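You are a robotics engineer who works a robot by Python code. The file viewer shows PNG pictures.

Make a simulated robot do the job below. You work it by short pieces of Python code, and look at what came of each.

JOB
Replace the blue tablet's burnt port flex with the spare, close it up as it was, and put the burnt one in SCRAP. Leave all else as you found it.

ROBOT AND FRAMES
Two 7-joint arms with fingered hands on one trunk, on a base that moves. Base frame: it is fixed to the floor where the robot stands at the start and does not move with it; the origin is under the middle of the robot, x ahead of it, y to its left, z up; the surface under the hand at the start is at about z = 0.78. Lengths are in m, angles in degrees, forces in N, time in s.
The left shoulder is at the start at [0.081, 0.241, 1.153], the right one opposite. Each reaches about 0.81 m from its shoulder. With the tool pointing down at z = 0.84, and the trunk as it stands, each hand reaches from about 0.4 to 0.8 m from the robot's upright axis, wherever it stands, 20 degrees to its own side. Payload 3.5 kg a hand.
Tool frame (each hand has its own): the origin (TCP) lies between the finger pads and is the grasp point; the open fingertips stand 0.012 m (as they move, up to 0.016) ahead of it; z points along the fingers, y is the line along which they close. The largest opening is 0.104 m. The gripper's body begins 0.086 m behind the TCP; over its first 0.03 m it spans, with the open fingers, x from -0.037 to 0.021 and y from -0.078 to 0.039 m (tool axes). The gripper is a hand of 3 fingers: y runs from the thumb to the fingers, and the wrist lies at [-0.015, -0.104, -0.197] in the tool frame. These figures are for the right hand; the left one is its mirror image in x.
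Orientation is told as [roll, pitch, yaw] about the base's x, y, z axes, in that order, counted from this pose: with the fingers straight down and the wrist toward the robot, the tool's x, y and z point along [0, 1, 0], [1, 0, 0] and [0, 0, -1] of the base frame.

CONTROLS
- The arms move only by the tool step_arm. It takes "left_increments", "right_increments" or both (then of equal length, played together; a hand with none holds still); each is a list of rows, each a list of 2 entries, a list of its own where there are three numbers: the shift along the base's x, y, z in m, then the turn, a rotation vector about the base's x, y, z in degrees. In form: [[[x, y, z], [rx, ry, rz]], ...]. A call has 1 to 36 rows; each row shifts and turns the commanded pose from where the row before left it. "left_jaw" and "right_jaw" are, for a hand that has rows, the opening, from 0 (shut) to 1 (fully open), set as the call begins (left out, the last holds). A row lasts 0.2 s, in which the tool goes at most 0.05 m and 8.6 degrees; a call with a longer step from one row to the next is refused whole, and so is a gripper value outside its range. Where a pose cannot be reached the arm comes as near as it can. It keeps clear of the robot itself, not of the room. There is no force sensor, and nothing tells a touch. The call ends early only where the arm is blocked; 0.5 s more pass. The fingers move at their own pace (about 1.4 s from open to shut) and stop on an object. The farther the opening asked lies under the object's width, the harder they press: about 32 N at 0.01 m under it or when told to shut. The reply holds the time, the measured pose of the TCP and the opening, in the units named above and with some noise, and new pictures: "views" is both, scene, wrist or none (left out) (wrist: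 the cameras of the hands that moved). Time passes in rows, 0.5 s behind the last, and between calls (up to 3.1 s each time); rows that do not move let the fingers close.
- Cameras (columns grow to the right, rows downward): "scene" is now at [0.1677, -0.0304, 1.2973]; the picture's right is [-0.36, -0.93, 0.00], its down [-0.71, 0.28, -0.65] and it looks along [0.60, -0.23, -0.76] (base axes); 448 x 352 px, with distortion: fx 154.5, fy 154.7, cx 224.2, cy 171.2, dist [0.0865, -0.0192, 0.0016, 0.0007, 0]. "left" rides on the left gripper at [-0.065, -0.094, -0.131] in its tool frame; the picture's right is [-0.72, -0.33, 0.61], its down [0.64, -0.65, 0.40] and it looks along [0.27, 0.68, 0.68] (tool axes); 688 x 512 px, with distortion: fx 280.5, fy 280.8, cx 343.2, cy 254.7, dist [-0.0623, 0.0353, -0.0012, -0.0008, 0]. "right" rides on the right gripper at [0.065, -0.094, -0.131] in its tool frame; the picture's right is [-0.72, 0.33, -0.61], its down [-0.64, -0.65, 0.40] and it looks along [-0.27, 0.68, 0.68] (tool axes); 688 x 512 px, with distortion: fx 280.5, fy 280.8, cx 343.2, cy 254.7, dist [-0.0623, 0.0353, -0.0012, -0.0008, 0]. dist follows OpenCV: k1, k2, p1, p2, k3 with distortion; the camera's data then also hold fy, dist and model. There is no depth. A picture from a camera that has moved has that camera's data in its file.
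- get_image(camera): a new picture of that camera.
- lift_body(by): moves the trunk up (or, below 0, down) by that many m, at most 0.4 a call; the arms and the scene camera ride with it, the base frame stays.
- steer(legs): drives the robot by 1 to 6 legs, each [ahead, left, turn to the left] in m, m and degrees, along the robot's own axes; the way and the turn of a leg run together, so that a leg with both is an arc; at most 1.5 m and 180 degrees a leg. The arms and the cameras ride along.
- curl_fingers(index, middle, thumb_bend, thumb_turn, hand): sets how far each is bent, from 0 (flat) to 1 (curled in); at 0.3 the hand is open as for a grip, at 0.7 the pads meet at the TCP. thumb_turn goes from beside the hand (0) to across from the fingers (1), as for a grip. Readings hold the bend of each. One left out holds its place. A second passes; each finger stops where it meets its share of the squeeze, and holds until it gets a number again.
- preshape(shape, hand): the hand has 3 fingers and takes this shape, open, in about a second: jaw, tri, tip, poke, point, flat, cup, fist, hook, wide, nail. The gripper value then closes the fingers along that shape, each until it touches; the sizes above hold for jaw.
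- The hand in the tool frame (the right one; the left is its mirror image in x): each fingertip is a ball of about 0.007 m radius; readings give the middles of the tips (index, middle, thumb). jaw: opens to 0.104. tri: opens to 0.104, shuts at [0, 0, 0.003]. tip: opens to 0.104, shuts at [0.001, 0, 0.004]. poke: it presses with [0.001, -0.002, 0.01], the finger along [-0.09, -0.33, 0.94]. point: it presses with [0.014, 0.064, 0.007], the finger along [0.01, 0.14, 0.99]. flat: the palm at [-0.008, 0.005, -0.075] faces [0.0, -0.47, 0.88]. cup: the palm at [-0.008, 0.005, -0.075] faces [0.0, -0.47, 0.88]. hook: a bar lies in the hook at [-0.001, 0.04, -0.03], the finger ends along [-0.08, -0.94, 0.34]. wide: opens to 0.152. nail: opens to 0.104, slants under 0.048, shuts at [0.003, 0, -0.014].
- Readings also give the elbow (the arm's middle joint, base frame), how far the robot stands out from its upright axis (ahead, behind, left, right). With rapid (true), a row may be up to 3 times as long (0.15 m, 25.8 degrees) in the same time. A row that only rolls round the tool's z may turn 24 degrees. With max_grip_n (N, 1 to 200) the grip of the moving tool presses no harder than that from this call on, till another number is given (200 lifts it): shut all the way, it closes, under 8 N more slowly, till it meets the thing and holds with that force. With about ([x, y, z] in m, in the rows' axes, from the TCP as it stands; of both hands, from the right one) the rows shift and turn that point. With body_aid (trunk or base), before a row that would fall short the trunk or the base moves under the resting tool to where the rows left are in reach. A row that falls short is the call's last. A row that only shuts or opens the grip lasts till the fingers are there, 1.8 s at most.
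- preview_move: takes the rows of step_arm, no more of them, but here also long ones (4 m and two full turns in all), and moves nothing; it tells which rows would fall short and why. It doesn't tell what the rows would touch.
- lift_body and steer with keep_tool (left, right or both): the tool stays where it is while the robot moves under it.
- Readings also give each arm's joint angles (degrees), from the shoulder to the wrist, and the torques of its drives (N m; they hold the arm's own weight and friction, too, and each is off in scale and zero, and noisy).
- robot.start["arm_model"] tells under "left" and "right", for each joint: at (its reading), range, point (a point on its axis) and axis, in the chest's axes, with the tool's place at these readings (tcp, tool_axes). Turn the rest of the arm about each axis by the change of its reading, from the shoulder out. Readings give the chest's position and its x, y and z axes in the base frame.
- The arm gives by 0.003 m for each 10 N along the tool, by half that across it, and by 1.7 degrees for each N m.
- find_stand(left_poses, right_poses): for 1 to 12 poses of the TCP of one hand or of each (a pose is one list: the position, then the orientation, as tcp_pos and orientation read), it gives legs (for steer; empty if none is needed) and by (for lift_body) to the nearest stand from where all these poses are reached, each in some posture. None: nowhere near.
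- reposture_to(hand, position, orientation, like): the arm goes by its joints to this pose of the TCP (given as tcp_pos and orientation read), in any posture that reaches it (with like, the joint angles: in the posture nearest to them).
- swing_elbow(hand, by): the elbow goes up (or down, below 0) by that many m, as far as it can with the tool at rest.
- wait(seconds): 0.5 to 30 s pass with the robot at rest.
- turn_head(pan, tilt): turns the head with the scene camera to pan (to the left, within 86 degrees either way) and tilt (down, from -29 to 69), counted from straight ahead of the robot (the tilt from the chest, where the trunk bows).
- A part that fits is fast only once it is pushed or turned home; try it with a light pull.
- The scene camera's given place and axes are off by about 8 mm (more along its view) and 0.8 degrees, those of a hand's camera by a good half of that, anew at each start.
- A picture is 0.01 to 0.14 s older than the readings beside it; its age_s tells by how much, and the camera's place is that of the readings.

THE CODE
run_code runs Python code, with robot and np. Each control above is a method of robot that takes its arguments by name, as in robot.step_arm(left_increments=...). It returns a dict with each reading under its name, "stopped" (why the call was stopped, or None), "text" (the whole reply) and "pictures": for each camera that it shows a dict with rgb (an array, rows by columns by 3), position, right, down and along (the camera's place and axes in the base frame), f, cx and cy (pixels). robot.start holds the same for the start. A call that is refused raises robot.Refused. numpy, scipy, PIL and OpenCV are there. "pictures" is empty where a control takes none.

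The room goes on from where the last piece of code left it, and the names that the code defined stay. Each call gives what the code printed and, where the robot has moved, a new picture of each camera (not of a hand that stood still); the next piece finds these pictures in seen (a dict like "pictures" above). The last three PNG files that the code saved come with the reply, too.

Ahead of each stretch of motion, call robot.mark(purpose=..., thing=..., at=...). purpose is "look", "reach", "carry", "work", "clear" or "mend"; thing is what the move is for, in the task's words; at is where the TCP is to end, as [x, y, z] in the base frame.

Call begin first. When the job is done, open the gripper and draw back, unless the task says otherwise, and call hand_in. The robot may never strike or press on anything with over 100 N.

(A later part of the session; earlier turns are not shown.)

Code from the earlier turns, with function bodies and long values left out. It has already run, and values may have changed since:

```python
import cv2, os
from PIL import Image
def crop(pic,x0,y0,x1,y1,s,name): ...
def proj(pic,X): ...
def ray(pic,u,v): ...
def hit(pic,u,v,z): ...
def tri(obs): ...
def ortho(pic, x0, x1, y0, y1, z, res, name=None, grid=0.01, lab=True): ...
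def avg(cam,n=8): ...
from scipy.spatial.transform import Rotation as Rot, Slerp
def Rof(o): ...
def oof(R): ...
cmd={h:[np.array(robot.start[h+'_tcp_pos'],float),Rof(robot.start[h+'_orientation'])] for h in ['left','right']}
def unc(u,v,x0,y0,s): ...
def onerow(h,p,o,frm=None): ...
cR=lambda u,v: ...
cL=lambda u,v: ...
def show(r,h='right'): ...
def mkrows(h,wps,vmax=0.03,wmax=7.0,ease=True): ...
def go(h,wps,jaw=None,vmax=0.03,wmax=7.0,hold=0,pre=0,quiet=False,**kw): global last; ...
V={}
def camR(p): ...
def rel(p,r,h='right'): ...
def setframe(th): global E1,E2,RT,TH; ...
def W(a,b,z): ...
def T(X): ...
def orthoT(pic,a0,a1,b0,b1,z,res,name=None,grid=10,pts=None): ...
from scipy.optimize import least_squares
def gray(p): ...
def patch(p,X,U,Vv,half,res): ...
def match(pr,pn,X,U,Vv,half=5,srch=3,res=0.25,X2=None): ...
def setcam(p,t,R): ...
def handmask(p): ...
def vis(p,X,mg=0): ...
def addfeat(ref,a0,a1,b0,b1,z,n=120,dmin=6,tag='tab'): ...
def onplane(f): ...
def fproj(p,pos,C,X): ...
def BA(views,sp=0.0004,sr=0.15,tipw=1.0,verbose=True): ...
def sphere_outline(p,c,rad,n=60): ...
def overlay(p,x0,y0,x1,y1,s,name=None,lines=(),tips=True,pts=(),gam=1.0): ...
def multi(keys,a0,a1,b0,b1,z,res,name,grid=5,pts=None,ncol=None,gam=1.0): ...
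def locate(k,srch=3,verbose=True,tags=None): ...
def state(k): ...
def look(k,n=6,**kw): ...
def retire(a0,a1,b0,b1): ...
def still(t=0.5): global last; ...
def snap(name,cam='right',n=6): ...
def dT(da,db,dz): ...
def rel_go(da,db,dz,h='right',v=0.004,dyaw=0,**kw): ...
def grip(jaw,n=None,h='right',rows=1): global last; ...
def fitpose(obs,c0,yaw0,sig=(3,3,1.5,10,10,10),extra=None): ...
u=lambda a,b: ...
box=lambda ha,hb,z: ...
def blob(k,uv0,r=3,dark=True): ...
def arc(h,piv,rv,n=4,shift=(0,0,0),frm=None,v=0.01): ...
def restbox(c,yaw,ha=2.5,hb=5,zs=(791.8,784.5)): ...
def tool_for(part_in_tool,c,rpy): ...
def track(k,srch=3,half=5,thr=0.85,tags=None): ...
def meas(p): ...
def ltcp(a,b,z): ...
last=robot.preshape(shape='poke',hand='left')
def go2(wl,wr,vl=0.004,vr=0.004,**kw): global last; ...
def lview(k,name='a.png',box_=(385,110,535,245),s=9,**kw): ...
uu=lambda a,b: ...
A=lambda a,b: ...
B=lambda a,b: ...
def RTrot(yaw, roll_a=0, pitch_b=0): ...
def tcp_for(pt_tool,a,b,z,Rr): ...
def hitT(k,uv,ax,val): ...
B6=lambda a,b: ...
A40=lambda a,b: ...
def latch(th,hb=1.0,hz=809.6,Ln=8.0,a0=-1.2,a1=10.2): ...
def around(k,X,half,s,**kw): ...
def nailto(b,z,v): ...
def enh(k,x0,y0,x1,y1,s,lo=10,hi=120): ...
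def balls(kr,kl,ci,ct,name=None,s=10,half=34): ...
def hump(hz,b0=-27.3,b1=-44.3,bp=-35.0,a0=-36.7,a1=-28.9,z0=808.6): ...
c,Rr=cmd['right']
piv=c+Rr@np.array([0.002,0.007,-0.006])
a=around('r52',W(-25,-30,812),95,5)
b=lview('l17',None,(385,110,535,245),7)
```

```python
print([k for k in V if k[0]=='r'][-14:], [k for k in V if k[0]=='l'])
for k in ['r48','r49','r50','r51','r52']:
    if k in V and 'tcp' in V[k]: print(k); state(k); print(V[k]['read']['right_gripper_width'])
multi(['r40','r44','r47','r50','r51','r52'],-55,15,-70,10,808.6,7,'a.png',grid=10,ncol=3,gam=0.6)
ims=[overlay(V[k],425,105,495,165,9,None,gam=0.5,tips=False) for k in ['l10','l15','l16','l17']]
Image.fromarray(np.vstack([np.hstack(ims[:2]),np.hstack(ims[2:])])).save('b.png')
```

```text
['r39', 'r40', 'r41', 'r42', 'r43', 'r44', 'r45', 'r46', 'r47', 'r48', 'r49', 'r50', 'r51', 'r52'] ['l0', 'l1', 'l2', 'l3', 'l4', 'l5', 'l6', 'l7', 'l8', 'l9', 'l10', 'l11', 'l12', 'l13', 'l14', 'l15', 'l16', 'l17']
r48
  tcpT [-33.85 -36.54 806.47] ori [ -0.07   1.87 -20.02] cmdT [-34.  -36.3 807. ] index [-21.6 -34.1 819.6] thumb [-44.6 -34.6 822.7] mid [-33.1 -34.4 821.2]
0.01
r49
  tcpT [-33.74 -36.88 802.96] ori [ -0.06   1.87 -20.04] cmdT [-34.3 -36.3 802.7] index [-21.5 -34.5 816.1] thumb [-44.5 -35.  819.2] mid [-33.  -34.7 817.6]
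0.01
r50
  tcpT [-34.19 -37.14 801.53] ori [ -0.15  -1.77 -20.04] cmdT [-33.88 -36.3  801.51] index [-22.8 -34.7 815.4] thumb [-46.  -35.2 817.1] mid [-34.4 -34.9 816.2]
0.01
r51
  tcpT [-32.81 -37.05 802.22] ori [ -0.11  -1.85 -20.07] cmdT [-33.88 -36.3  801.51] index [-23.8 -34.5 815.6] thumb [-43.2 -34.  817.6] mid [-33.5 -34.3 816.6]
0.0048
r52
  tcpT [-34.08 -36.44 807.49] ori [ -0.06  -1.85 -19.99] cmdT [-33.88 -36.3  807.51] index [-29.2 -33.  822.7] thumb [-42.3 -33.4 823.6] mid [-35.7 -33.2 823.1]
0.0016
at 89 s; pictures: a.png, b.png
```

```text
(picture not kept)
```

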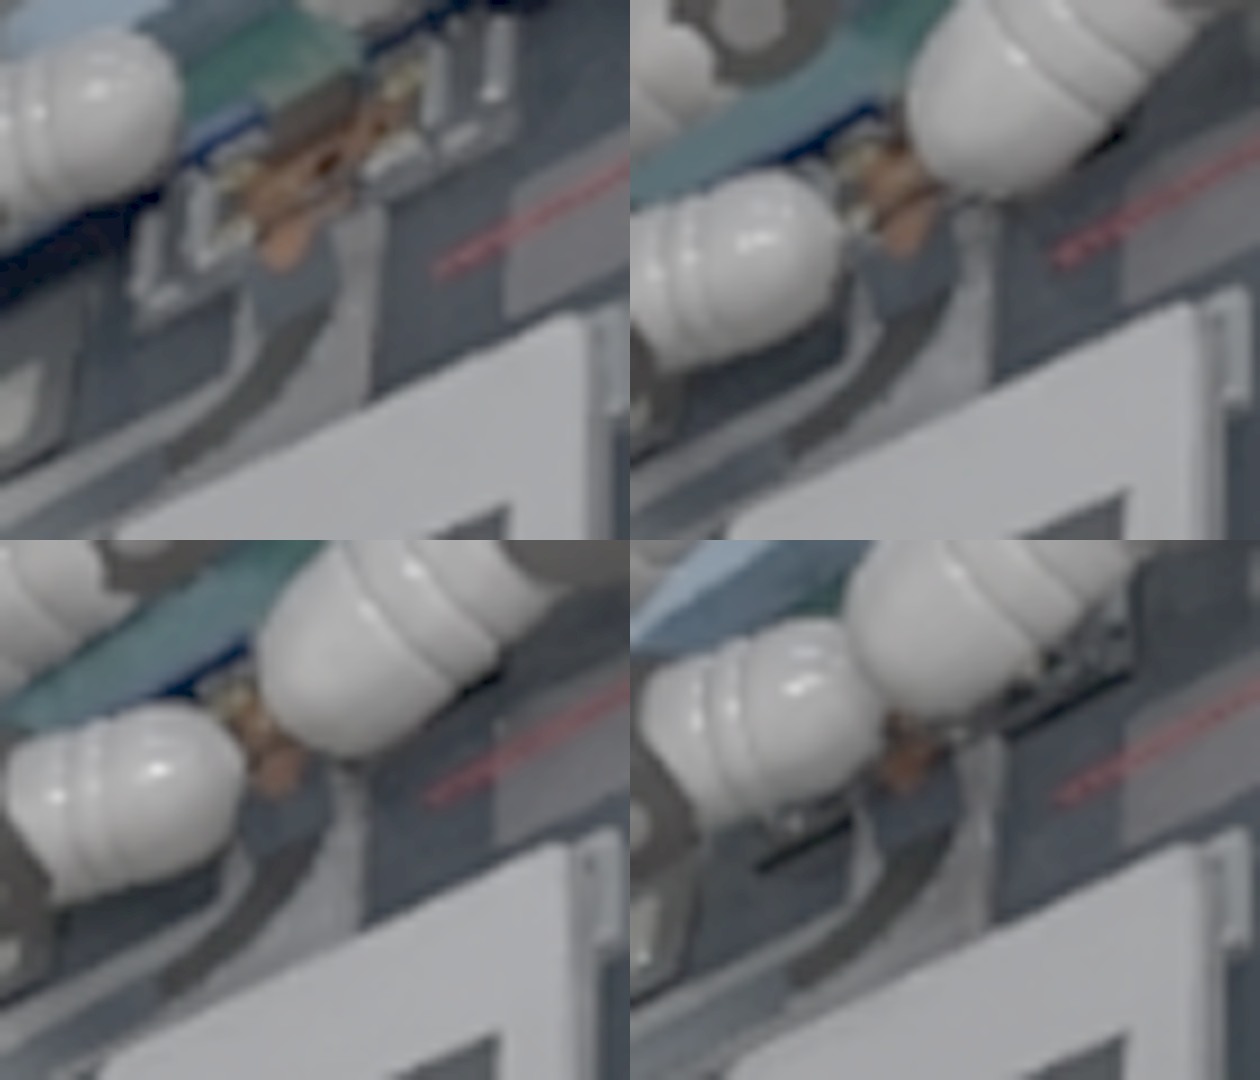

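```python
for k in ['r45','r46','r47','r48','r49','r50','r51','r52']:
    r=V[k]['read']; print(k,r['time'],r['right_gripper_width'],r['right_fingertips'][0],r['right_fingertips'][2],r['right_bend'],r['right_joint torques'])
    if 'tcp' in V[k]: state(k)
multi(['r40','r44','r47','r52'],-55,15,-70,10,808.6,0.125,'a.png',grid=10,ncol=2,gam=0.6)
```

```text
r45 80.9 0.0126 [0.0026, 0.0131, -0.0136] [0.0023, -0.0133, -0.0141] [0.73, 0.93, 0.5, 1.0] [9.01, 1.01, 2.02, 4.13, -0.35, 0.39, 0.08]
  tcpT [-33.52 -57.55 803.57] ori [ -0.     1.86 -20.  ] cmdT [-34.5 -57.5 803.2] index [-20.  -55.  816.7] thumb [-46.4 -55.3 818.1] mid [-33.2 -55.1 817.4]
r46 82.2 0.002 [0.0033, 0.0096, -0.0144] [0.0021, -0.0055, -0.0157] [0.75, 0.93, 0.53, 1.0] [9.25, 0.57, 1.83, 3.79, -0.15, 0.22, 0.03]
  tcpT [-33.77 -57.56 803.55] ori [ -0.01   1.83 -20.02] cmdT [-34.5 -57.5 803.2] index [-23.7 -54.3 817.6] thumb [-38.8 -55.5 819.4] mid [-31.2 -54.9 818.5]
r47 83.3 0.0004 [0.0042, 0.0068, -0.0148] [0.0032, -0.0055, -0.0172] [0.76, 1.0, 1.0, 1.0] [9.44, 0.11, 1.83, 4.42, -0.42, 0.26, 0.11]
  tcpT [-33.41 -57.72 807.17] ori [ -0.02   1.83 -20.02] cmdT [-34.5 -57.5 807.2] index [-26.1 -53.5 821.7] thumb [-38.4 -54.5 824.5] mid [-32.3 -54.  823.1]
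r48 84.9 0.01 [0.0024, 0.0118, -0.0135] [0.0019, -0.0113, -0.0159] [0.74, 0.93, 0.5, 1.0] [9.98, 0.62, 2.48, 4.49, -0.37, 0.43, 0.06]
  tcpT [-33.85 -36.54 806.47] ori [ -0.07   1.87 -20.02] cmdT [-34.  -36.3 807. ] index [-21.6 -34.1 819.6] thumb [-44.6 -34.6 822.7] mid [-33.1 -34.4 821.2]
r49 85.9 0.01 [0.0024, 0.0118, -0.0135] [0.0019, -0.0113, -0.0159] [0.74, 0.93, 0.5, 1.0] [9.87, 0.45, 2.03, 4.26, -0.44, 0.44, 0.09]
  tcpT [-33.74 -36.88 802.96] ori [ -0.06   1.87 -20.04] cmdT [-34.3 -36.3 802.7] index [-21.5 -34.5 816.1] thumb [-44.5 -35.  819.2] mid [-33.  -34.7 817.6]
r50 86.5 0.01 [0.0024, 0.0118, -0.0135] [0.0019, -0.0113, -0.0159] [0.74, 0.93, 0.5, 1.0] [9.78, 0.77, 2.26, 4.46, -0.49, 0.45, 0.1]
  tcpT [-34.19 -37.14 801.53] ori [ -0.15  -1.77 -20.04] cmdT [-33.88 -36.3  801.51] index [-22.8 -34.7 815.4] thumb [-46.  -35.2 817.1] mid [-34.4 -34.9 816.2]
r51 87.6 0.0048 [0.0025, 0.0094, -0.0131] [0.003, -0.0099, -0.0157] [0.75, 0.96, 0.5, 1.0] [8.88, -0.58, 1.54, 4.06, 0.09, -0.17, -0.02]
  tcpT [-32.81 -37.05 802.22] ori [ -0.11  -1.85 -20.07] cmdT [-33.88 -36.3  801.51] index [-23.8 -34.5 815.6] thumb [-43.2 -34.  817.6] mid [-33.5 -34.3 816.6]
r52 88.7 0.0016 [0.0034, 0.0054, -0.015] [0.003, -0.0077, -0.0164] [0.76, 1.0, 0.5, 1.0] [9.59, 0.06, 2.24, 3.96, -0.43, 0.37, 0.08]
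  tcpT [-34.08 -36.44 807.49] ori [ -0.06  -1.85 -19.99] cmdT [-33.88 -36.3  807.51] index [-29.2 -33.  822.7] thumb [-42.3 -33.4 823.6] mid [-35.7 -33.2 823.1]
at 89 s; pictures: a.png
```

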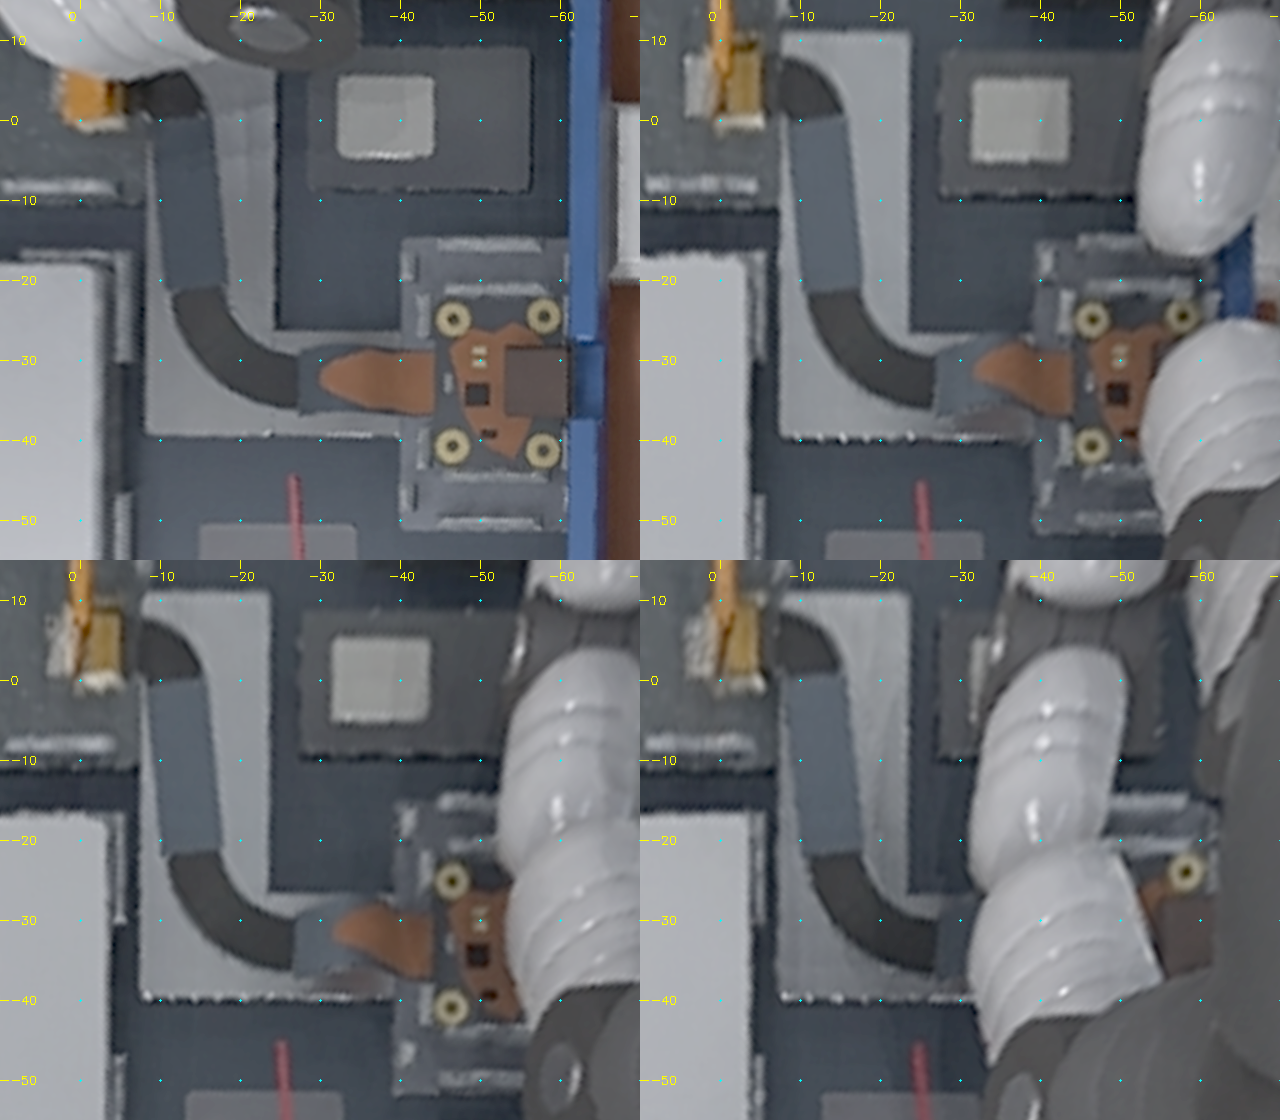

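```python
def fk(r,h='right',q=None):
    am=robot.start['arm_model'][h]
    q=np.array(r[h+'_joint angles'] if q is None else q,float)
    P=[np.array(p,float) for p in am['point']];Ax=[np.array(a,float) for a in am['axis']];t=np.array(am['tcp'],float);Rt=np.array(am['tool_axes'],float).T
    for i in range(7):
        Rr=Rot.from_rotvec(Ax[i]/np.linalg.norm(Ax[i])*(q[i]-am['at'][i]),degrees=True).as_matrix()
        for j in range(i+1,7):
            P[j]=P[i]+Rr@(P[j]-P[i]);Ax[j]=Rr@Ax[j]
        t=P[i]+Rr@(t-P[i]);Rt=Rr@Rt
    C=np.array(r['chest axes'],float).T;c=np.array(r['chest position'],float)
    return [c+C@p for p in P],[C@a for a in Ax],c+C@t,C@Rt
def force(r0,r1,h='right',tip=(0,0,-0.007)):
    P,Ax,t,Rt=fk(r1,h);x=t+Rt@np.array(tip)
    J=np.array([np.cross(a,x-p) for p,a in zip(P,Ax)])
    d=np.array(r1[h+'_joint torques'])-np.array(r0[h+'_joint torques'])
    w=1/np.array([.5,.4,.3,.3,.08,.08,.04])
    F=np.linalg.lstsq(J*w[:,None],-d*w,rcond=None)[0]
    return np.array([F@E1,F@E2,F[2]]).round(1),(d+J@F).round(2)
rd=lambda k:V[k]['read']
print(fk(rd('r51'))[2],rd('r51')['right_tcp_pos'])
for a,b in [('r48','r49'),('r49','r50'),('r50','r51'),('r52','r51'),('r45','r46'),('r45','r47')]:
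    print(a,b,force(rd(a),rd(b)))
print(last['text'])
```

```text
[ 0.54977848 -0.15880836  0.80256997] [0.5502, -0.1581, 0.8032]
r48 r49 (array([-0.5, -0.2,  0.7]), array([ 0.04, -0.24, -0.43, -0.03, -0.07, -0.03,  0.02]))
r49 r50 (array([-0.1,  0.2, -0.3]), array([-0.25,  0.23,  0.12,  0.13,  0.02,  0.01,  0.01]))
r50 r51 (array([4.3, 0.6, 0.2]), array([ 0.66, -0.76,  0.17, -0.42, -0.01, -0.02, -0.05]))
r52 r51 (array([ 4.3,  0.7, -0.6]), array([ 0.46, -0.05,  0.04, -0.15,  0.02,  0.01, -0.03]))
r45 r46 (array([ 1.1, -0. ,  0.2]), array([ 0.71, -0.23,  0.08, -0.29,  0.02, -0.01, -0.03]))
r45 r47 (array([ 1.1,  0.3, -1.6]), array([ 0.11, -0.75, -0.21, -0.18, -0.09, -0.05,  0.04]))
time: 88.7
left_tcp_pos: [0.6507, -0.0209, 0.8199]
left_orientation: [-0.2, -14.9, -74.6]
left_gripper_width: 0.0001
left_shape: poke
left_bend: [0.74, 0.93, 1.0, 1.0]
left_fingertips: [[-0.0035, -0.0092, -0.0012], [0.0084, -0.0039, -0.0471], [-0.0057, -0.0033, -0.0407]]
left_joint angles: [78.8, -4.3, -61.1, 16.0, 107.5, -56.0, -78.1]
left_joint torques: [13.89, -0.98, 1.63, 1.81, 0.39, 0.04, 0.05]
left_elbow: [0.3648, 0.1925, 1.0564]
right_tcp_pos: [0.5499, -0.1567, 0.8085]
right_orientation: [0.0, -1.9, -20.1]
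right_gripper_width: 0.0016
right_shape: nail
right_bend: [0.76, 1.0, 0.5, 1.0]
right_fingertips: [[0.0034, 0.0054, -0.015], [-0.0093, -0.0028, -0.0571], [0.003, -0.0077, -0.0164]]
right_joint angles: [36.0, 12.6, -33.4, 103.6, -6.0, -94.8, 50.7]
right_joint torques: [9.59, 0.06, 2.24, 3.96, -0.43, 0.37, 0.08]
right_elbow: [0.2334, -0.2889, 0.8966]
right joints allow a turn about the tool's z of: [80.0, -170.0]
trunk travel left (down, up): [-0.25, 0.504]
robot x, y, heading: [0.0011, 0.0024, 0.1]
stands out: [0.682, 0.24, 0.3, 0.356]
chest position: [0.0606, 0.0, 1.1565]
chest axes: [[0.9854, 0.0001, -0.1703], [-0.0001, 1.0, -0.0001], [0.1703, 0.0001, 0.9854]]
head pan, tilt: [-21.2, 49.7]
at 89 s; pictures: none, as the robot has not moved
```

```python
robot.mark(purpose="mend", thing="burnt port flex", at=list(W(-32.5,-36.3,802.7)))
go('right',[(W(-32.9,-36.3,806.0),cmd['right'][1],0.001),(W(-32.5,-36.3,802.7),cmd['right'][1],0.0015)],jaw=0.08,pre=1)
look('r53',srch=4)
b=lview('l18',None,(425,105,495,165),12,lines=hump(2.7,bp=-34.3))
a=around('r53',W(-33,-35,812),40,9,lines=hump(2.7,bp=-34.3))
Image.fromarray(np.hstack([a,b])).save('a.png')
```

```text
t 90.7 stop None | pos [0.5508, -0.1582, 0.8036] ori [-0.1, -1.8, -20.1] w 0.0083 tips [[0.0033, 0.0104, -0.013], [-0.0084, -0.0037, -0.0465], [0.0016, -0.0128, -0.0146]] bend [0.74, 0.93, 0.5, 1.0]
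   q [35.9, 12.5, -33.4, 102.8, -6.1, -93.9, 50.8] tq [9.84, 0.62, 2.22, 4.3, -0.43, 0.38, 0.07] chest [0.0607, -0.0001, 1.1565]
   cmd [ 0.551  -0.158   0.8027] [ -0.  -2. -20.] rows 6
r53 n 136 med 0.09 vis-meas [ 0.3   0.08 -0.57 -0.02  0.    0.06]
  tcpT [-32.36 -36.5  803.03] ori [ -0.12  -1.8  -20.04] cmdT [-32.5 -36.3 802.7] index [-22.4 -33.2 816.3] thumb [-45.6 -34.9 817.2] mid [-34.  -34.  816.8]
at 91 s; pictures: scene, right, a.png
```

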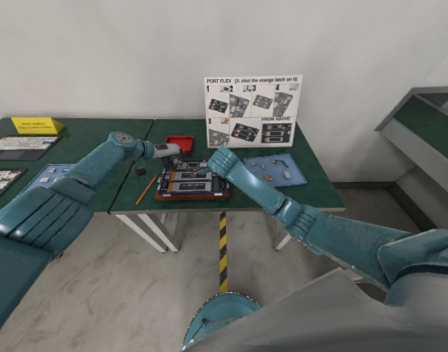

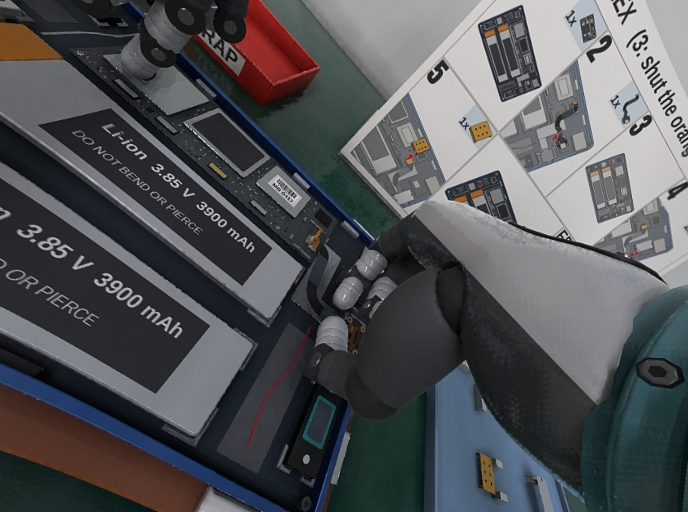

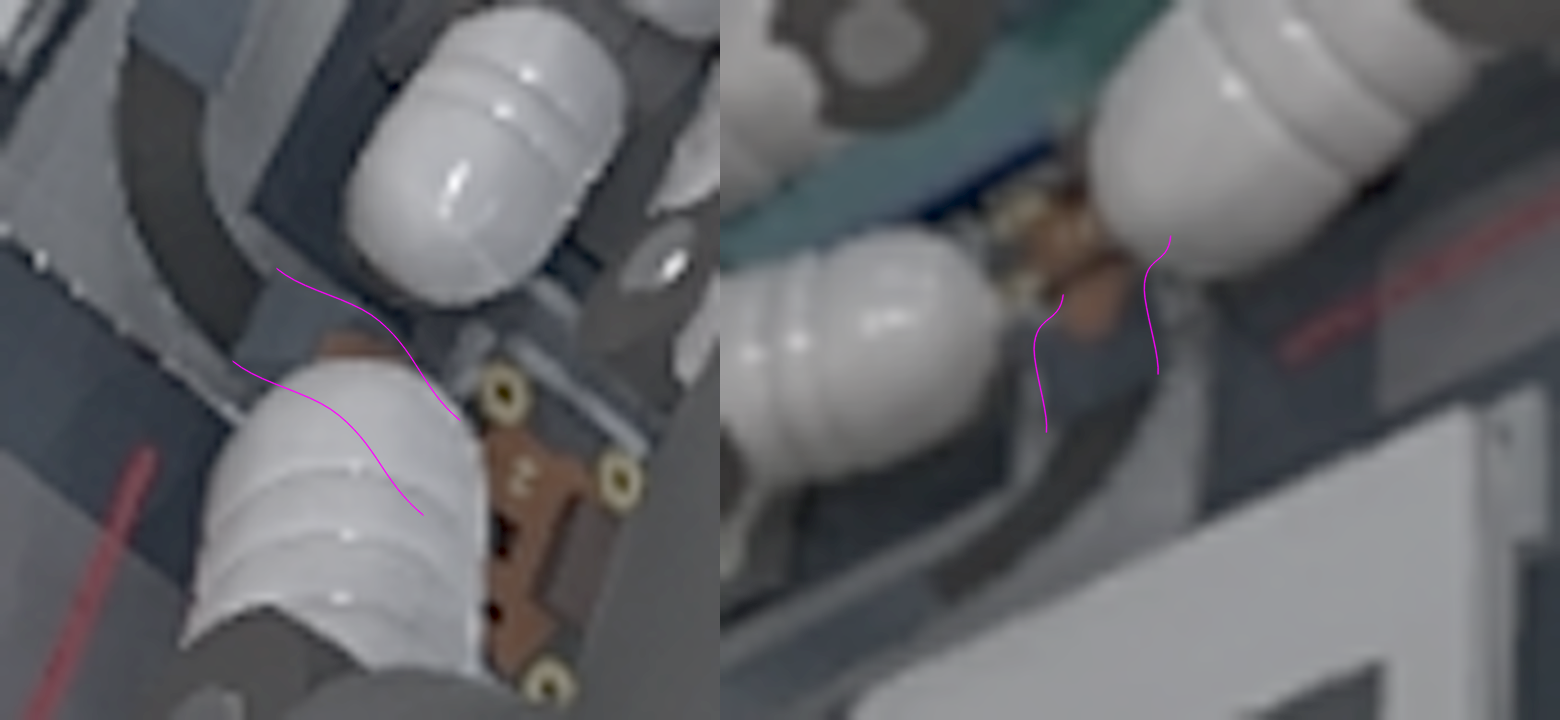

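```python
ims=[]
for k in ['r50','r53','r51','r52']:
    ims.append(overlay(V[k],305,270,375,350,6,None,gam=0.7,tips=True))
top=np.hstack(ims)
Image.fromarray(top).save('a.png')
balls('r53','l18',(-21.0,-34,817.0),(-44.2,-34.5,818.3),'b.png')
print(force(rd('r50'),rd('r53')))
```

```text
(array([0.4, 0.1, 0.1]), array([ 0.26, -0.13,  0.04, -0.12,  0.01,  0.  , -0.02]))
at 91 s; pictures: a.png, b.png
```

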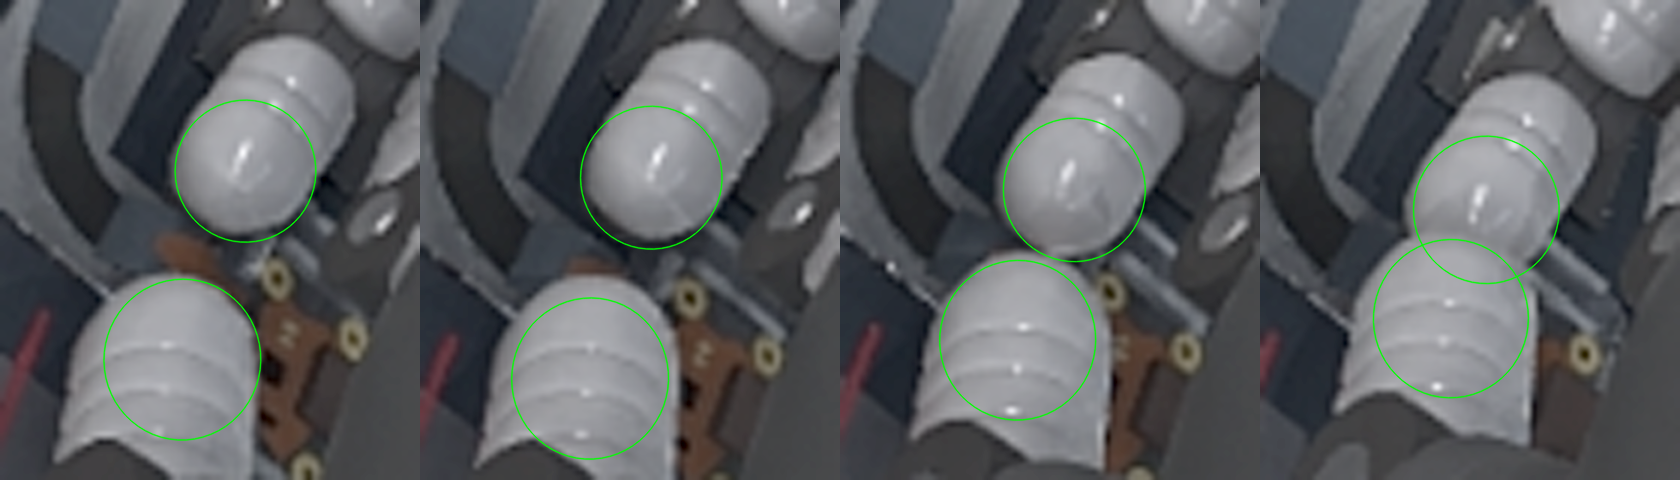

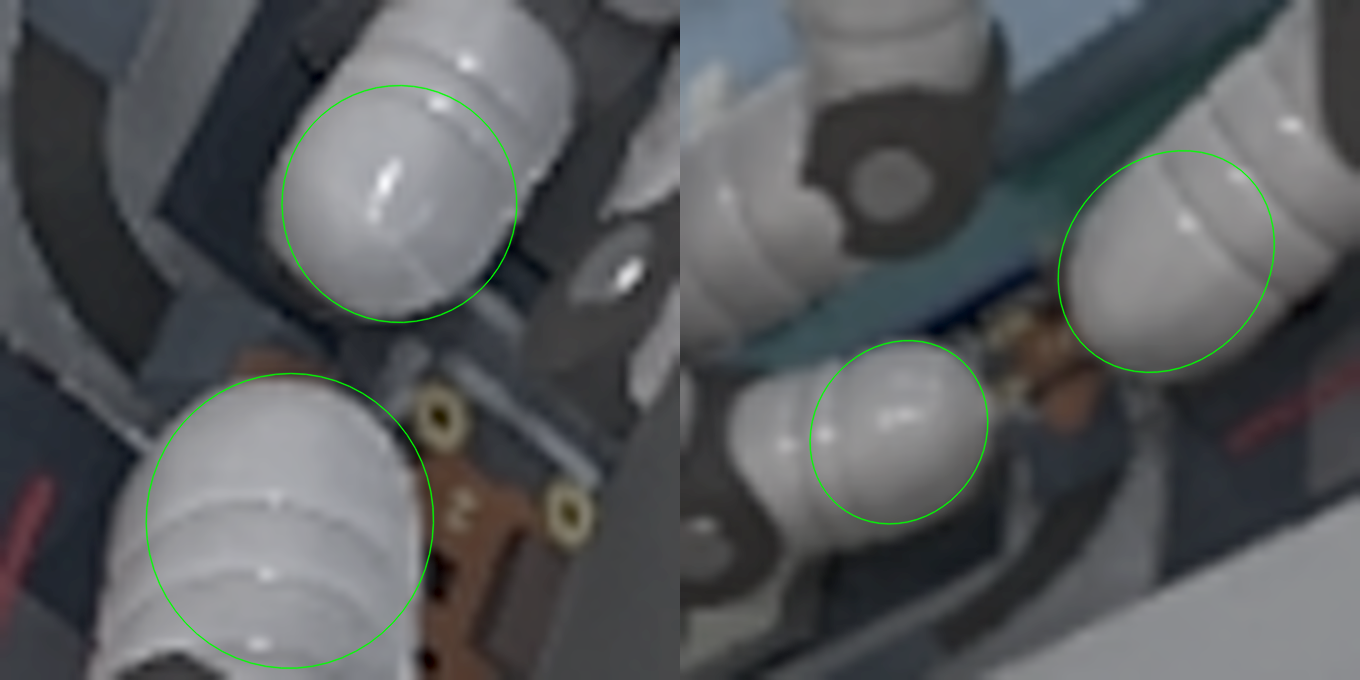

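```python
robot.mark(purpose="reach", thing="burnt port flex", at=list(cmd['right'][0]))
grip(0.0,12)
look('r54',srch=4)
print(force(rd('r53'),rd('r54')))
b=lview('l19',None,(425,105,495,165),12,lines=hump(2.7,bp=-34.3))
a=around('r54',W(-33,-35,812),40,9,lines=hump(2.7,bp=-34.3))
Image.fromarray(np.hstack([a,b])).save('a.png')
```

```text
t 91.8 stop None | pos [0.551, -0.1596, 0.8035] ori [-0.1, -1.8, -20.2] w 0.0036 tips [[0.0042, 0.0085, -0.0127], [-0.0079, -0.0022, -0.0517], [0.0028, -0.0113, -0.0152]] bend [0.75, 0.96, 0.5, 1.0]
   q [35.9, 12.6, -33.4, 102.8, -6.1, -93.9, 50.8] tq [9.58, -0.38, 1.85, 4.56, -0.2, 0.48, 0.12] chest [0.0607, -0.0003, 1.1565]
r54 n 137 med 0.07 vis-meas [-0.12  0.63 -0.33 -0.03 -0.01  0.1 ]
  tcpT [-32.11 -37.2  803.17] ori [ -0.12  -1.82 -20.1 ] cmdT [-32.5 -36.3 802.7] index [-24.  -33.  816.1] thumb [-43.9 -34.3 818. ] mid [-33.9 -33.7 817.1]
(array([ 0.8, -1.2, -0.2]), array([-0.22, -0.28,  0.02, -0.01, -0.03, -0.02,  0.02]))
at 92 s; pictures: scene, right, a.png
```

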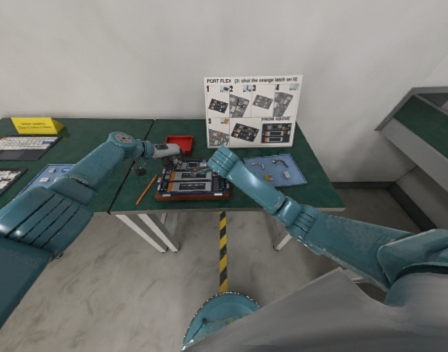

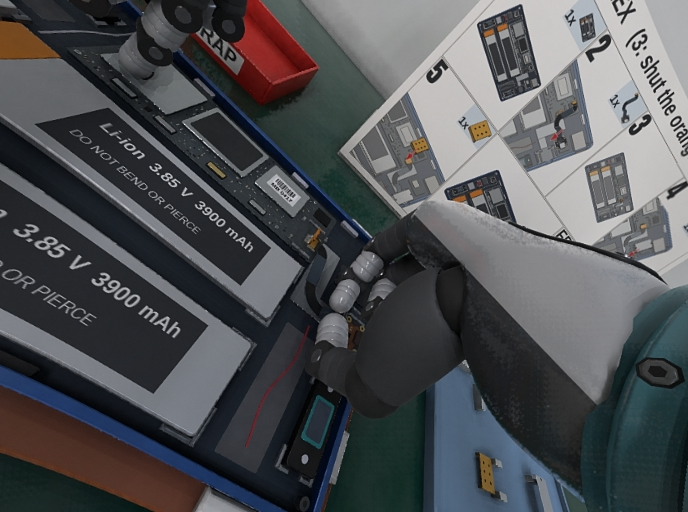

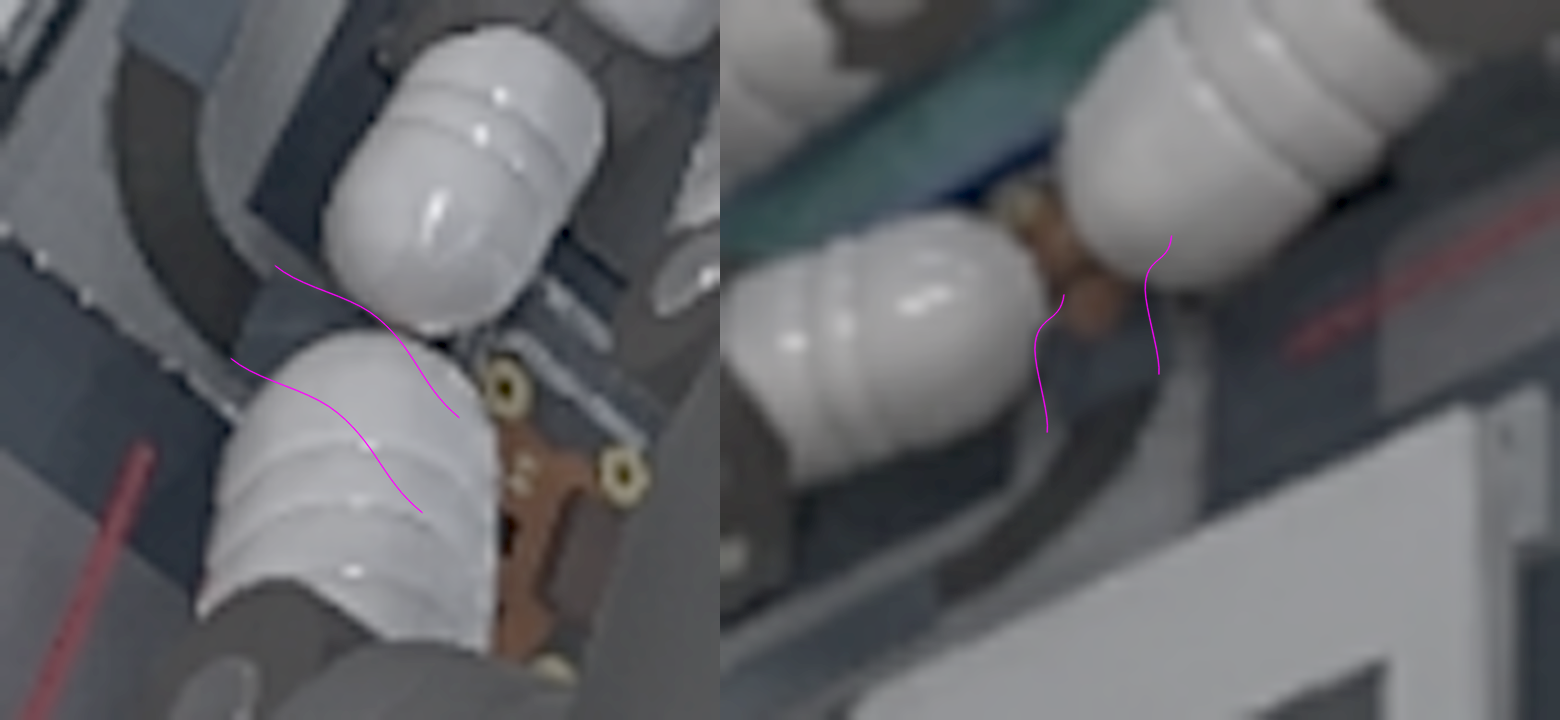

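```python
robot.mark(purpose="carry", thing="burnt port flex", at=list(cmd['right'][0]+[0,0,0.03]))
rel_go(0,0,4,v=0.001)
look('r55',srch=4)
print(force(rd('r53'),rd('r55')))
b=lview('l20',None,(385,100,505,190),8,lines=hump(2.7,bp=-34.3))
a=around('r55',W(-22,-30,812),60,6,lines=hump(2.7,bp=-34.3))
Image.fromarray(np.hstack([a,b])).save('a.png')
```

```text
t 93.1 stop None | pos [0.5512, -0.1584, 0.8073] ori [-0.1, -1.9, -20.1] w 0.0034 tips [[0.0042, 0.0085, -0.0127], [-0.0082, -0.0015, -0.0586], [0.0027, -0.0115, -0.0154]] bend [0.75, 1.0, 0.5, 1.0]
   q [36.2, 12.5, -33.2, 103.1, -5.9, -94.4, 50.5] tq [10.37, -0.25, 2.34, 4.31, -0.42, 0.35, 0.07] chest [0.0607, -0.0001, 1.1565]
   cmd [ 0.551  -0.158   0.8067] [ -0.  -2. -20.] rows 4
r55 n 138 med 0.09 vis-meas [ 0.36  0.12 -0.38  0.01  0.06  0.07]
  tcpT [-31.85 -36.51 806.92] ori [ -0.12  -1.84 -20.02] cmdT [-32.5 -36.3 806.7] index [-23.8 -32.3 819.9] thumb [-43.8 -33.8 821.9] mid [-33.8 -33.  820.9]
(array([ 0.6, -0. , -0.9]), array([ 0.32, -0.66,  0.15, -0.29, -0.02, -0.03, -0.  ]))
at 93 s; pictures: scene, right, a.png
```

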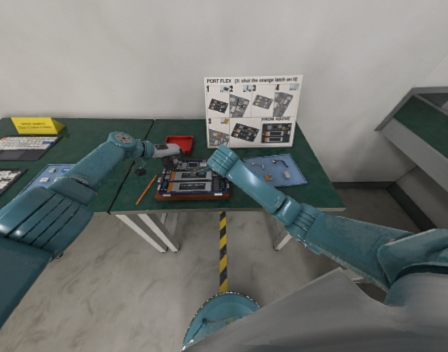

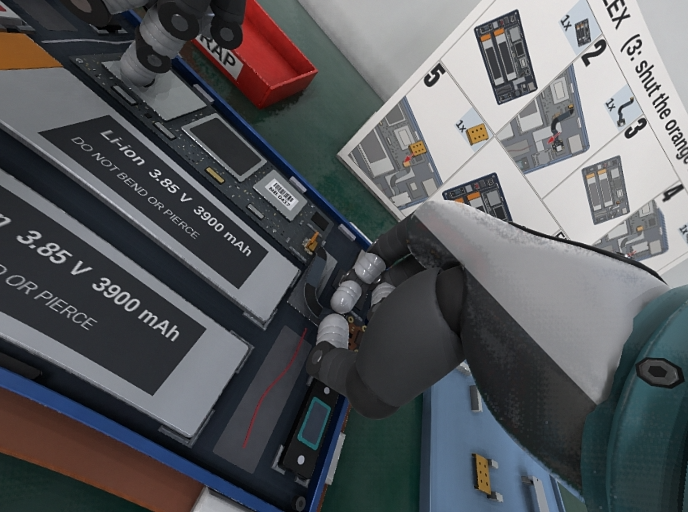

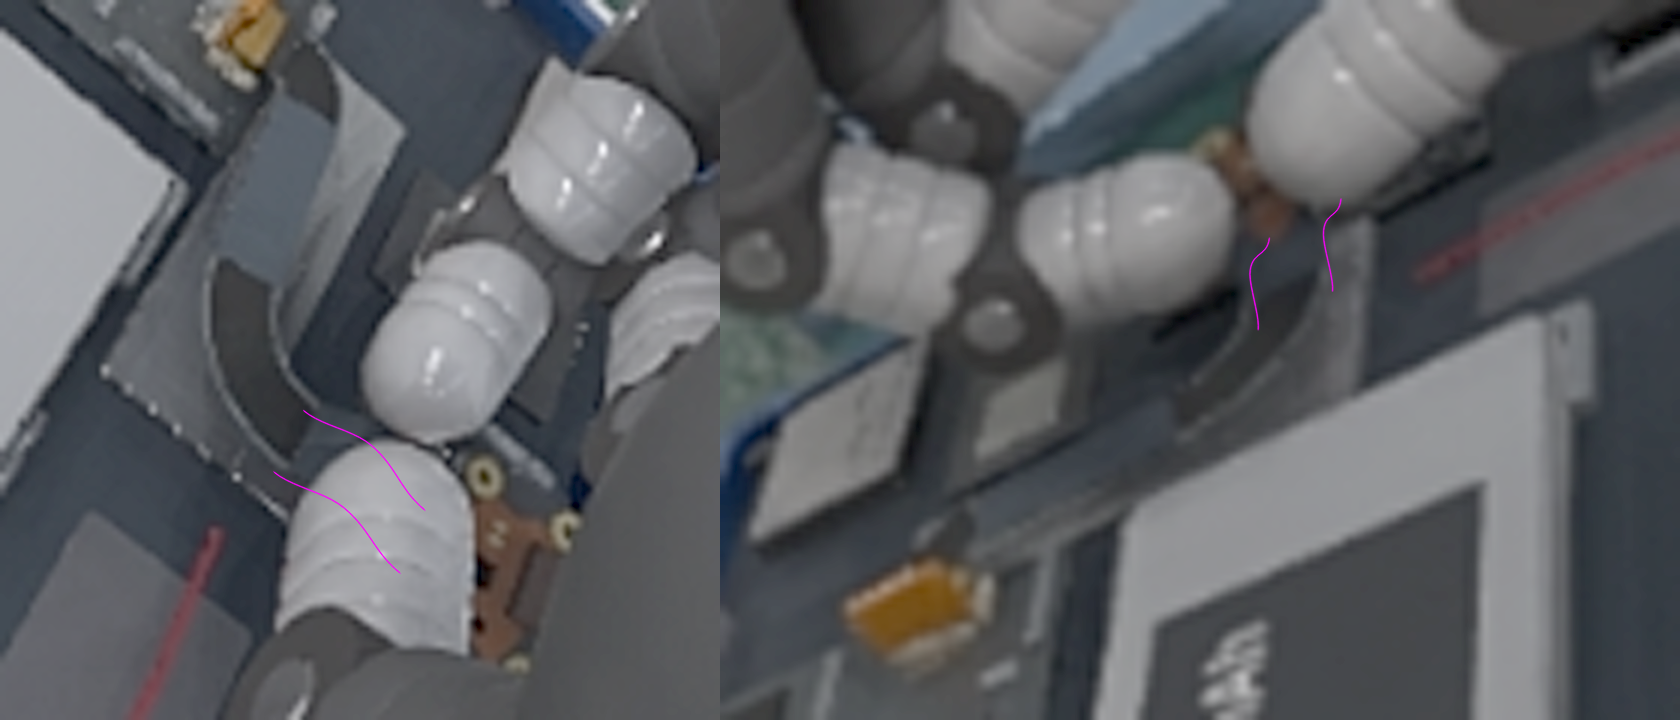

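```python
ims=[around(k,W(4,-2,812),22,12,lines=[latch(90)]) for k in ['r53','r55']]+[around(k,W(4,-2,812),22,12,lines=[latch(90)]) for k in ['l18','l20']]
Image.fromarray(np.vstack([np.hstack(ims[:2]),np.hstack(ims[2:])])).save('a.png')
print(robot.find_stand(right_poses=[list(W(47,-303,787))+[0,-2,167]])['text'])
print(robot.find_stand(right_poses=[list(W(160,140,815))+[0,-10,20]])['text'])
print(robot.find_stand(right_poses=[list(W(160,140,815))+[0,-25,20]])['text'])
print(robot.find_stand(right_poses=[list(W(160,140,815))+[0,-25,50]])['text'])
```

```text
legs: [[0.075, 0.0, 0.0]]
by: -0.2
legs: [[0.075, 0.0, 0.0]]
by: -0.2
legs: [[0.075, 0.0, 0.0]]
by: -0.1
legs: [[0.075, 0.0, 0.0]]
by: -0.2
at 93 s; pictures: scene, a.png
```

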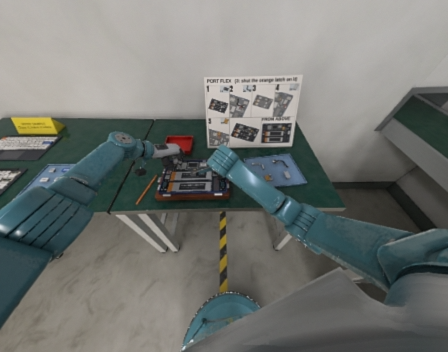

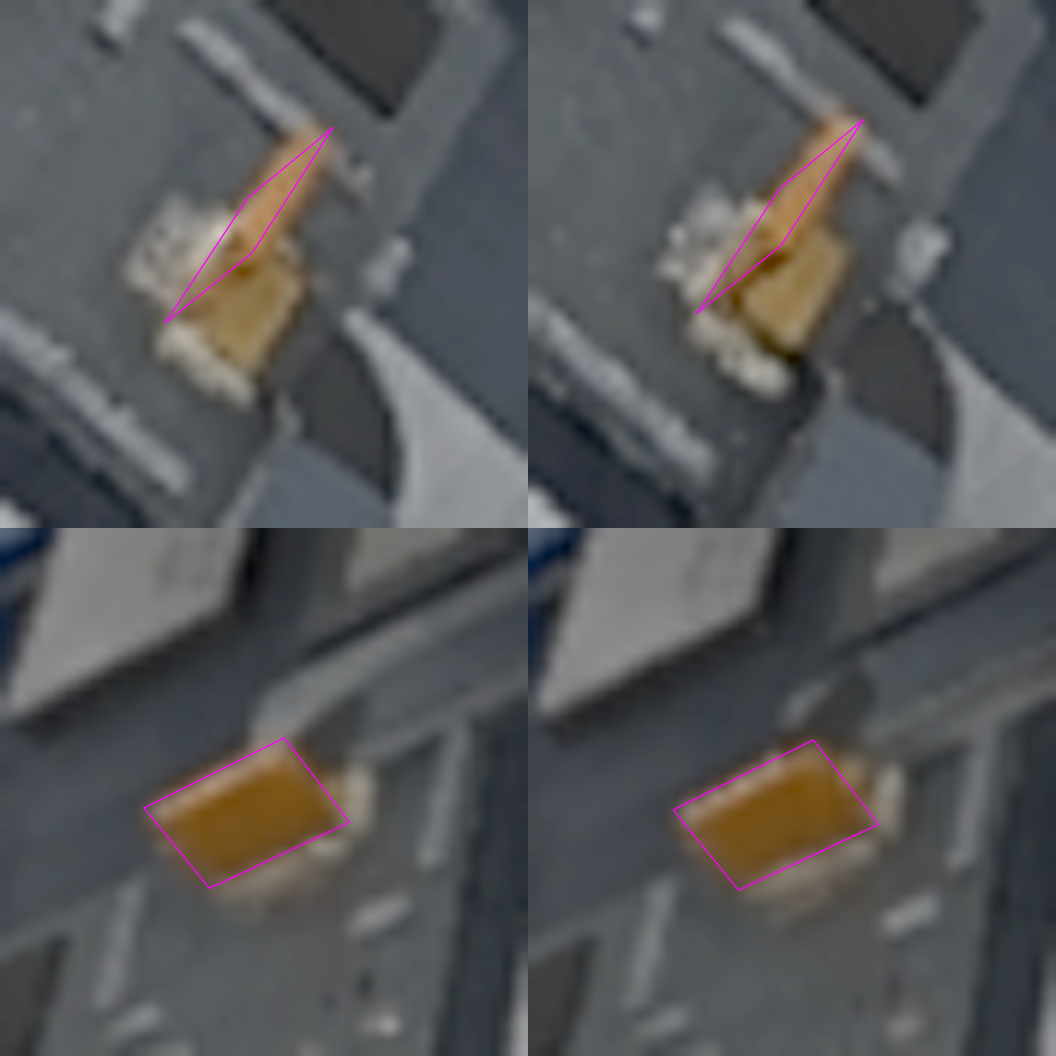

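```python
def fkq(q,h,c,C):
    return fk({h+'_joint angles':q,'chest axes':C,'chest position':c},h)
def ik(p,R,h,c,C,q0,w0=0.002,margin=6):
    rg=np.array(robot.start['arm_model'][h]['range']);lo=rg[:,0]+margin;hi=rg[:,1]-margin
    q0=np.clip(q0,lo+.1,hi-.1)
    def fun(q):
        P,Ax,t,Rt=fkq(q,h,c,C)
        return np.r_[(t-p)*1000,Rot.from_matrix(Rt@R.T).as_rotvec(degrees=True)*3,(q-q0)*w0]
    s=least_squares(fun,q0,bounds=(lo,hi),max_nfev=60)
    P,Ax,t,Rt=fkq(s.x,h,c,C)
    return s.x,np.linalg.norm(s.fun[:6]),P
c0=np.array(last['chest position']);C0=last['chest axes'];qn=np.array(last['right_joint angles'])
poses={'scrap':(W(145,145,800),Rof([0,-10,0])),'scrap-20':(W(145,145,800),Rof([0,-20,0])),'spare167':(W(47,-303,787),Rof([0,-2,167])),'seat':(W(-32.5,-36.3,803),Rof([0,-2,-20])),
 'brk':(np.array([0.4574,-0.4255,0.7867]),Rof([0,0,-13])),'gold':(W(-41,-236,778),Rof([0,0,77])),'goldseat':(W(4,1.5,802),Rof([0,0,70]))}
rng=np.random.default_rng(0)
for dx,dy in [(0.08,0),(0.11,0),(0.14,0),(0.11,-0.05)]:
    print('base',dx,dy)
    for n,(p,R) in poses.items():
        best=[]
        for q0 in [qn,[60,40,-60,60,0,-90,-100],[60,60,-90,60,90,-90,-140],[60,60,-90,60,90,-90,140],[50,30,-60,60,30,-90,-60]]:
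            q,e,P=ik(p,R,'right',c0+[dx,dy,0],C0,np.array(q0,float))
            best.append((round(e,1),np.abs(q-qn).sum(),q,P[3]))
        best.sort(key=lambda x:(x[0]>0.5,x[0] if x[0]>0.5 else x[1]))
        e,_,q,el=best[0];print('  ',n,e,q.round(0),el.round(3))
sc=seen['scene'] if 'scene' in seen else None
print(hit(sc,(222,210),0.78) if sc else None)
```

```text
base 0.08 0
   scrap 0.0 [ 61.  -1. -45.  54.   2. -57.  44.] [ 0.407 -0.214  0.979]
   scrap-20 0.0 [ 55.   1. -46.  62. -10. -52.  52.] [ 0.387 -0.227  0.953]
   spare167 0.0 [  80.   -1.   90.   47.  -97. -109.  144.] [ 0.445 -0.266  1.051]
   seat 0.0 [  23.   14.  -33.  120.  -12. -100.   50.] [ 0.253 -0.298  0.87 ]
   brk 0.0 [ -8.  20.  29. 127.  27. -80.   2.] [ 0.1   -0.355  0.879]
   gold 0.0 [  15.   25.   19.  102.   63. -109.  -75.] [ 0.21  -0.377  0.887]
   goldseat 0.0 [ 38.  17. -19.  92.  53. -88. -44.] [ 0.324 -0.319  0.91 ]
base 0.11 0
   scrap 0.0 [ 53.  -0. -40.  66.  -3. -64.  41.] [ 0.413 -0.221  0.948]
   scrap-20 0.0 [ 48.   2. -43.  72. -13. -57.  49.] [ 0.392 -0.233  0.927]
   spare167 0.0 [  77.   -6.   86.   61.  -96. -109.  135.] [ 0.47  -0.236  1.037]
   seat 0.0 [  17.   12.  -32.  126.  -17. -101.   47.] [ 0.251 -0.288  0.86 ]
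   brk 0.0 [-14.  18.  33. 131.  30. -79.   1.] [ 0.1   -0.347  0.884]
   gold 0.0 [   8.   25.   22.  108.   66. -109.  -74.] [ 0.211 -0.379  0.884]
   goldseat 0.0 [ 33.  18. -17. 100.  52. -90. -42.] [ 0.33  -0.324  0.898]
base 0.14 0
   scrap 0.0 [ 48.   2. -41.  77.  -4. -69.  42.] [ 0.425 -0.233  0.93 ]
   scrap-20 0.0 [ 44.   5. -44.  81. -14. -62.  50.] [ 0.405 -0.246  0.913]
   spare167 0.0 [  74.  -10.   84.   72.  -95. -109.  128.] [ 0.493 -0.216  1.023]
   seat 0.0 [  14.   15.  -35.  132.  -18. -103.   51.] [ 0.265 -0.304  0.86 ]
   brk 0.0 [-17.  12.  38. 135.  32. -79.  -5.] [ 0.109 -0.321  0.883]
   gold 0.0 [   2.   25.   26.  113.   68. -109.  -74.] [ 0.211 -0.378  0.883]
   goldseat 0.0 [ 29.  20. -18. 108.  53. -90. -38.] [ 0.338 -0.337  0.891]
base 0.11 -0.05
   scrap 0.0 [ 56.  -8. -41.  58.  -7. -62.  45.] [ 0.419 -0.231  0.963]
   scrap-20 0.0 [ 48.  -7. -40.  64. -21. -56.  49.] [ 0.392 -0.233  0.935]
   spare167 0.0 [  77.  -15.   86.   69.  -97. -109.  136.] [ 0.467 -0.24   1.039]
   seat 0.0 [  23.   10.  -43.  121.  -19. -105.   55.] [ 0.281 -0.323  0.866]
   brk 0.0 [-16.  19.  23. 137.  22. -79.  11.] [ 0.09  -0.399  0.889]
   gold 0.0 [   7.   24.   15.  114.   64. -105.  -67.] [ 0.205 -0.419  0.879]
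   goldseat 0.0 [ 36.  14. -24.  99.  49. -87. -36.] [ 0.343 -0.355  0.899]
Traceback (most recent call last):
  File "code91", line 26, in <module>
    print(hit(sc,(222,210),0.78) if sc else None)
          ~~~^^^^^^^^^^^^^^^^^^^
TypeError: hit() missing 1 required positional argument: 'z'
at 93 s; pictures: none, as the robot has not moved
```

```python
s=avg('scene',6);V['s9']=s
Image.fromarray(cv2.resize(s['rgb'],None,fx=3,fy=3,interpolation=cv2.INTER_CUBIC)).save('a.png')
print(s['position'])
```

```text
[ 0.1672 -0.0303  1.2976]
at 93 s; pictures: a.png
```

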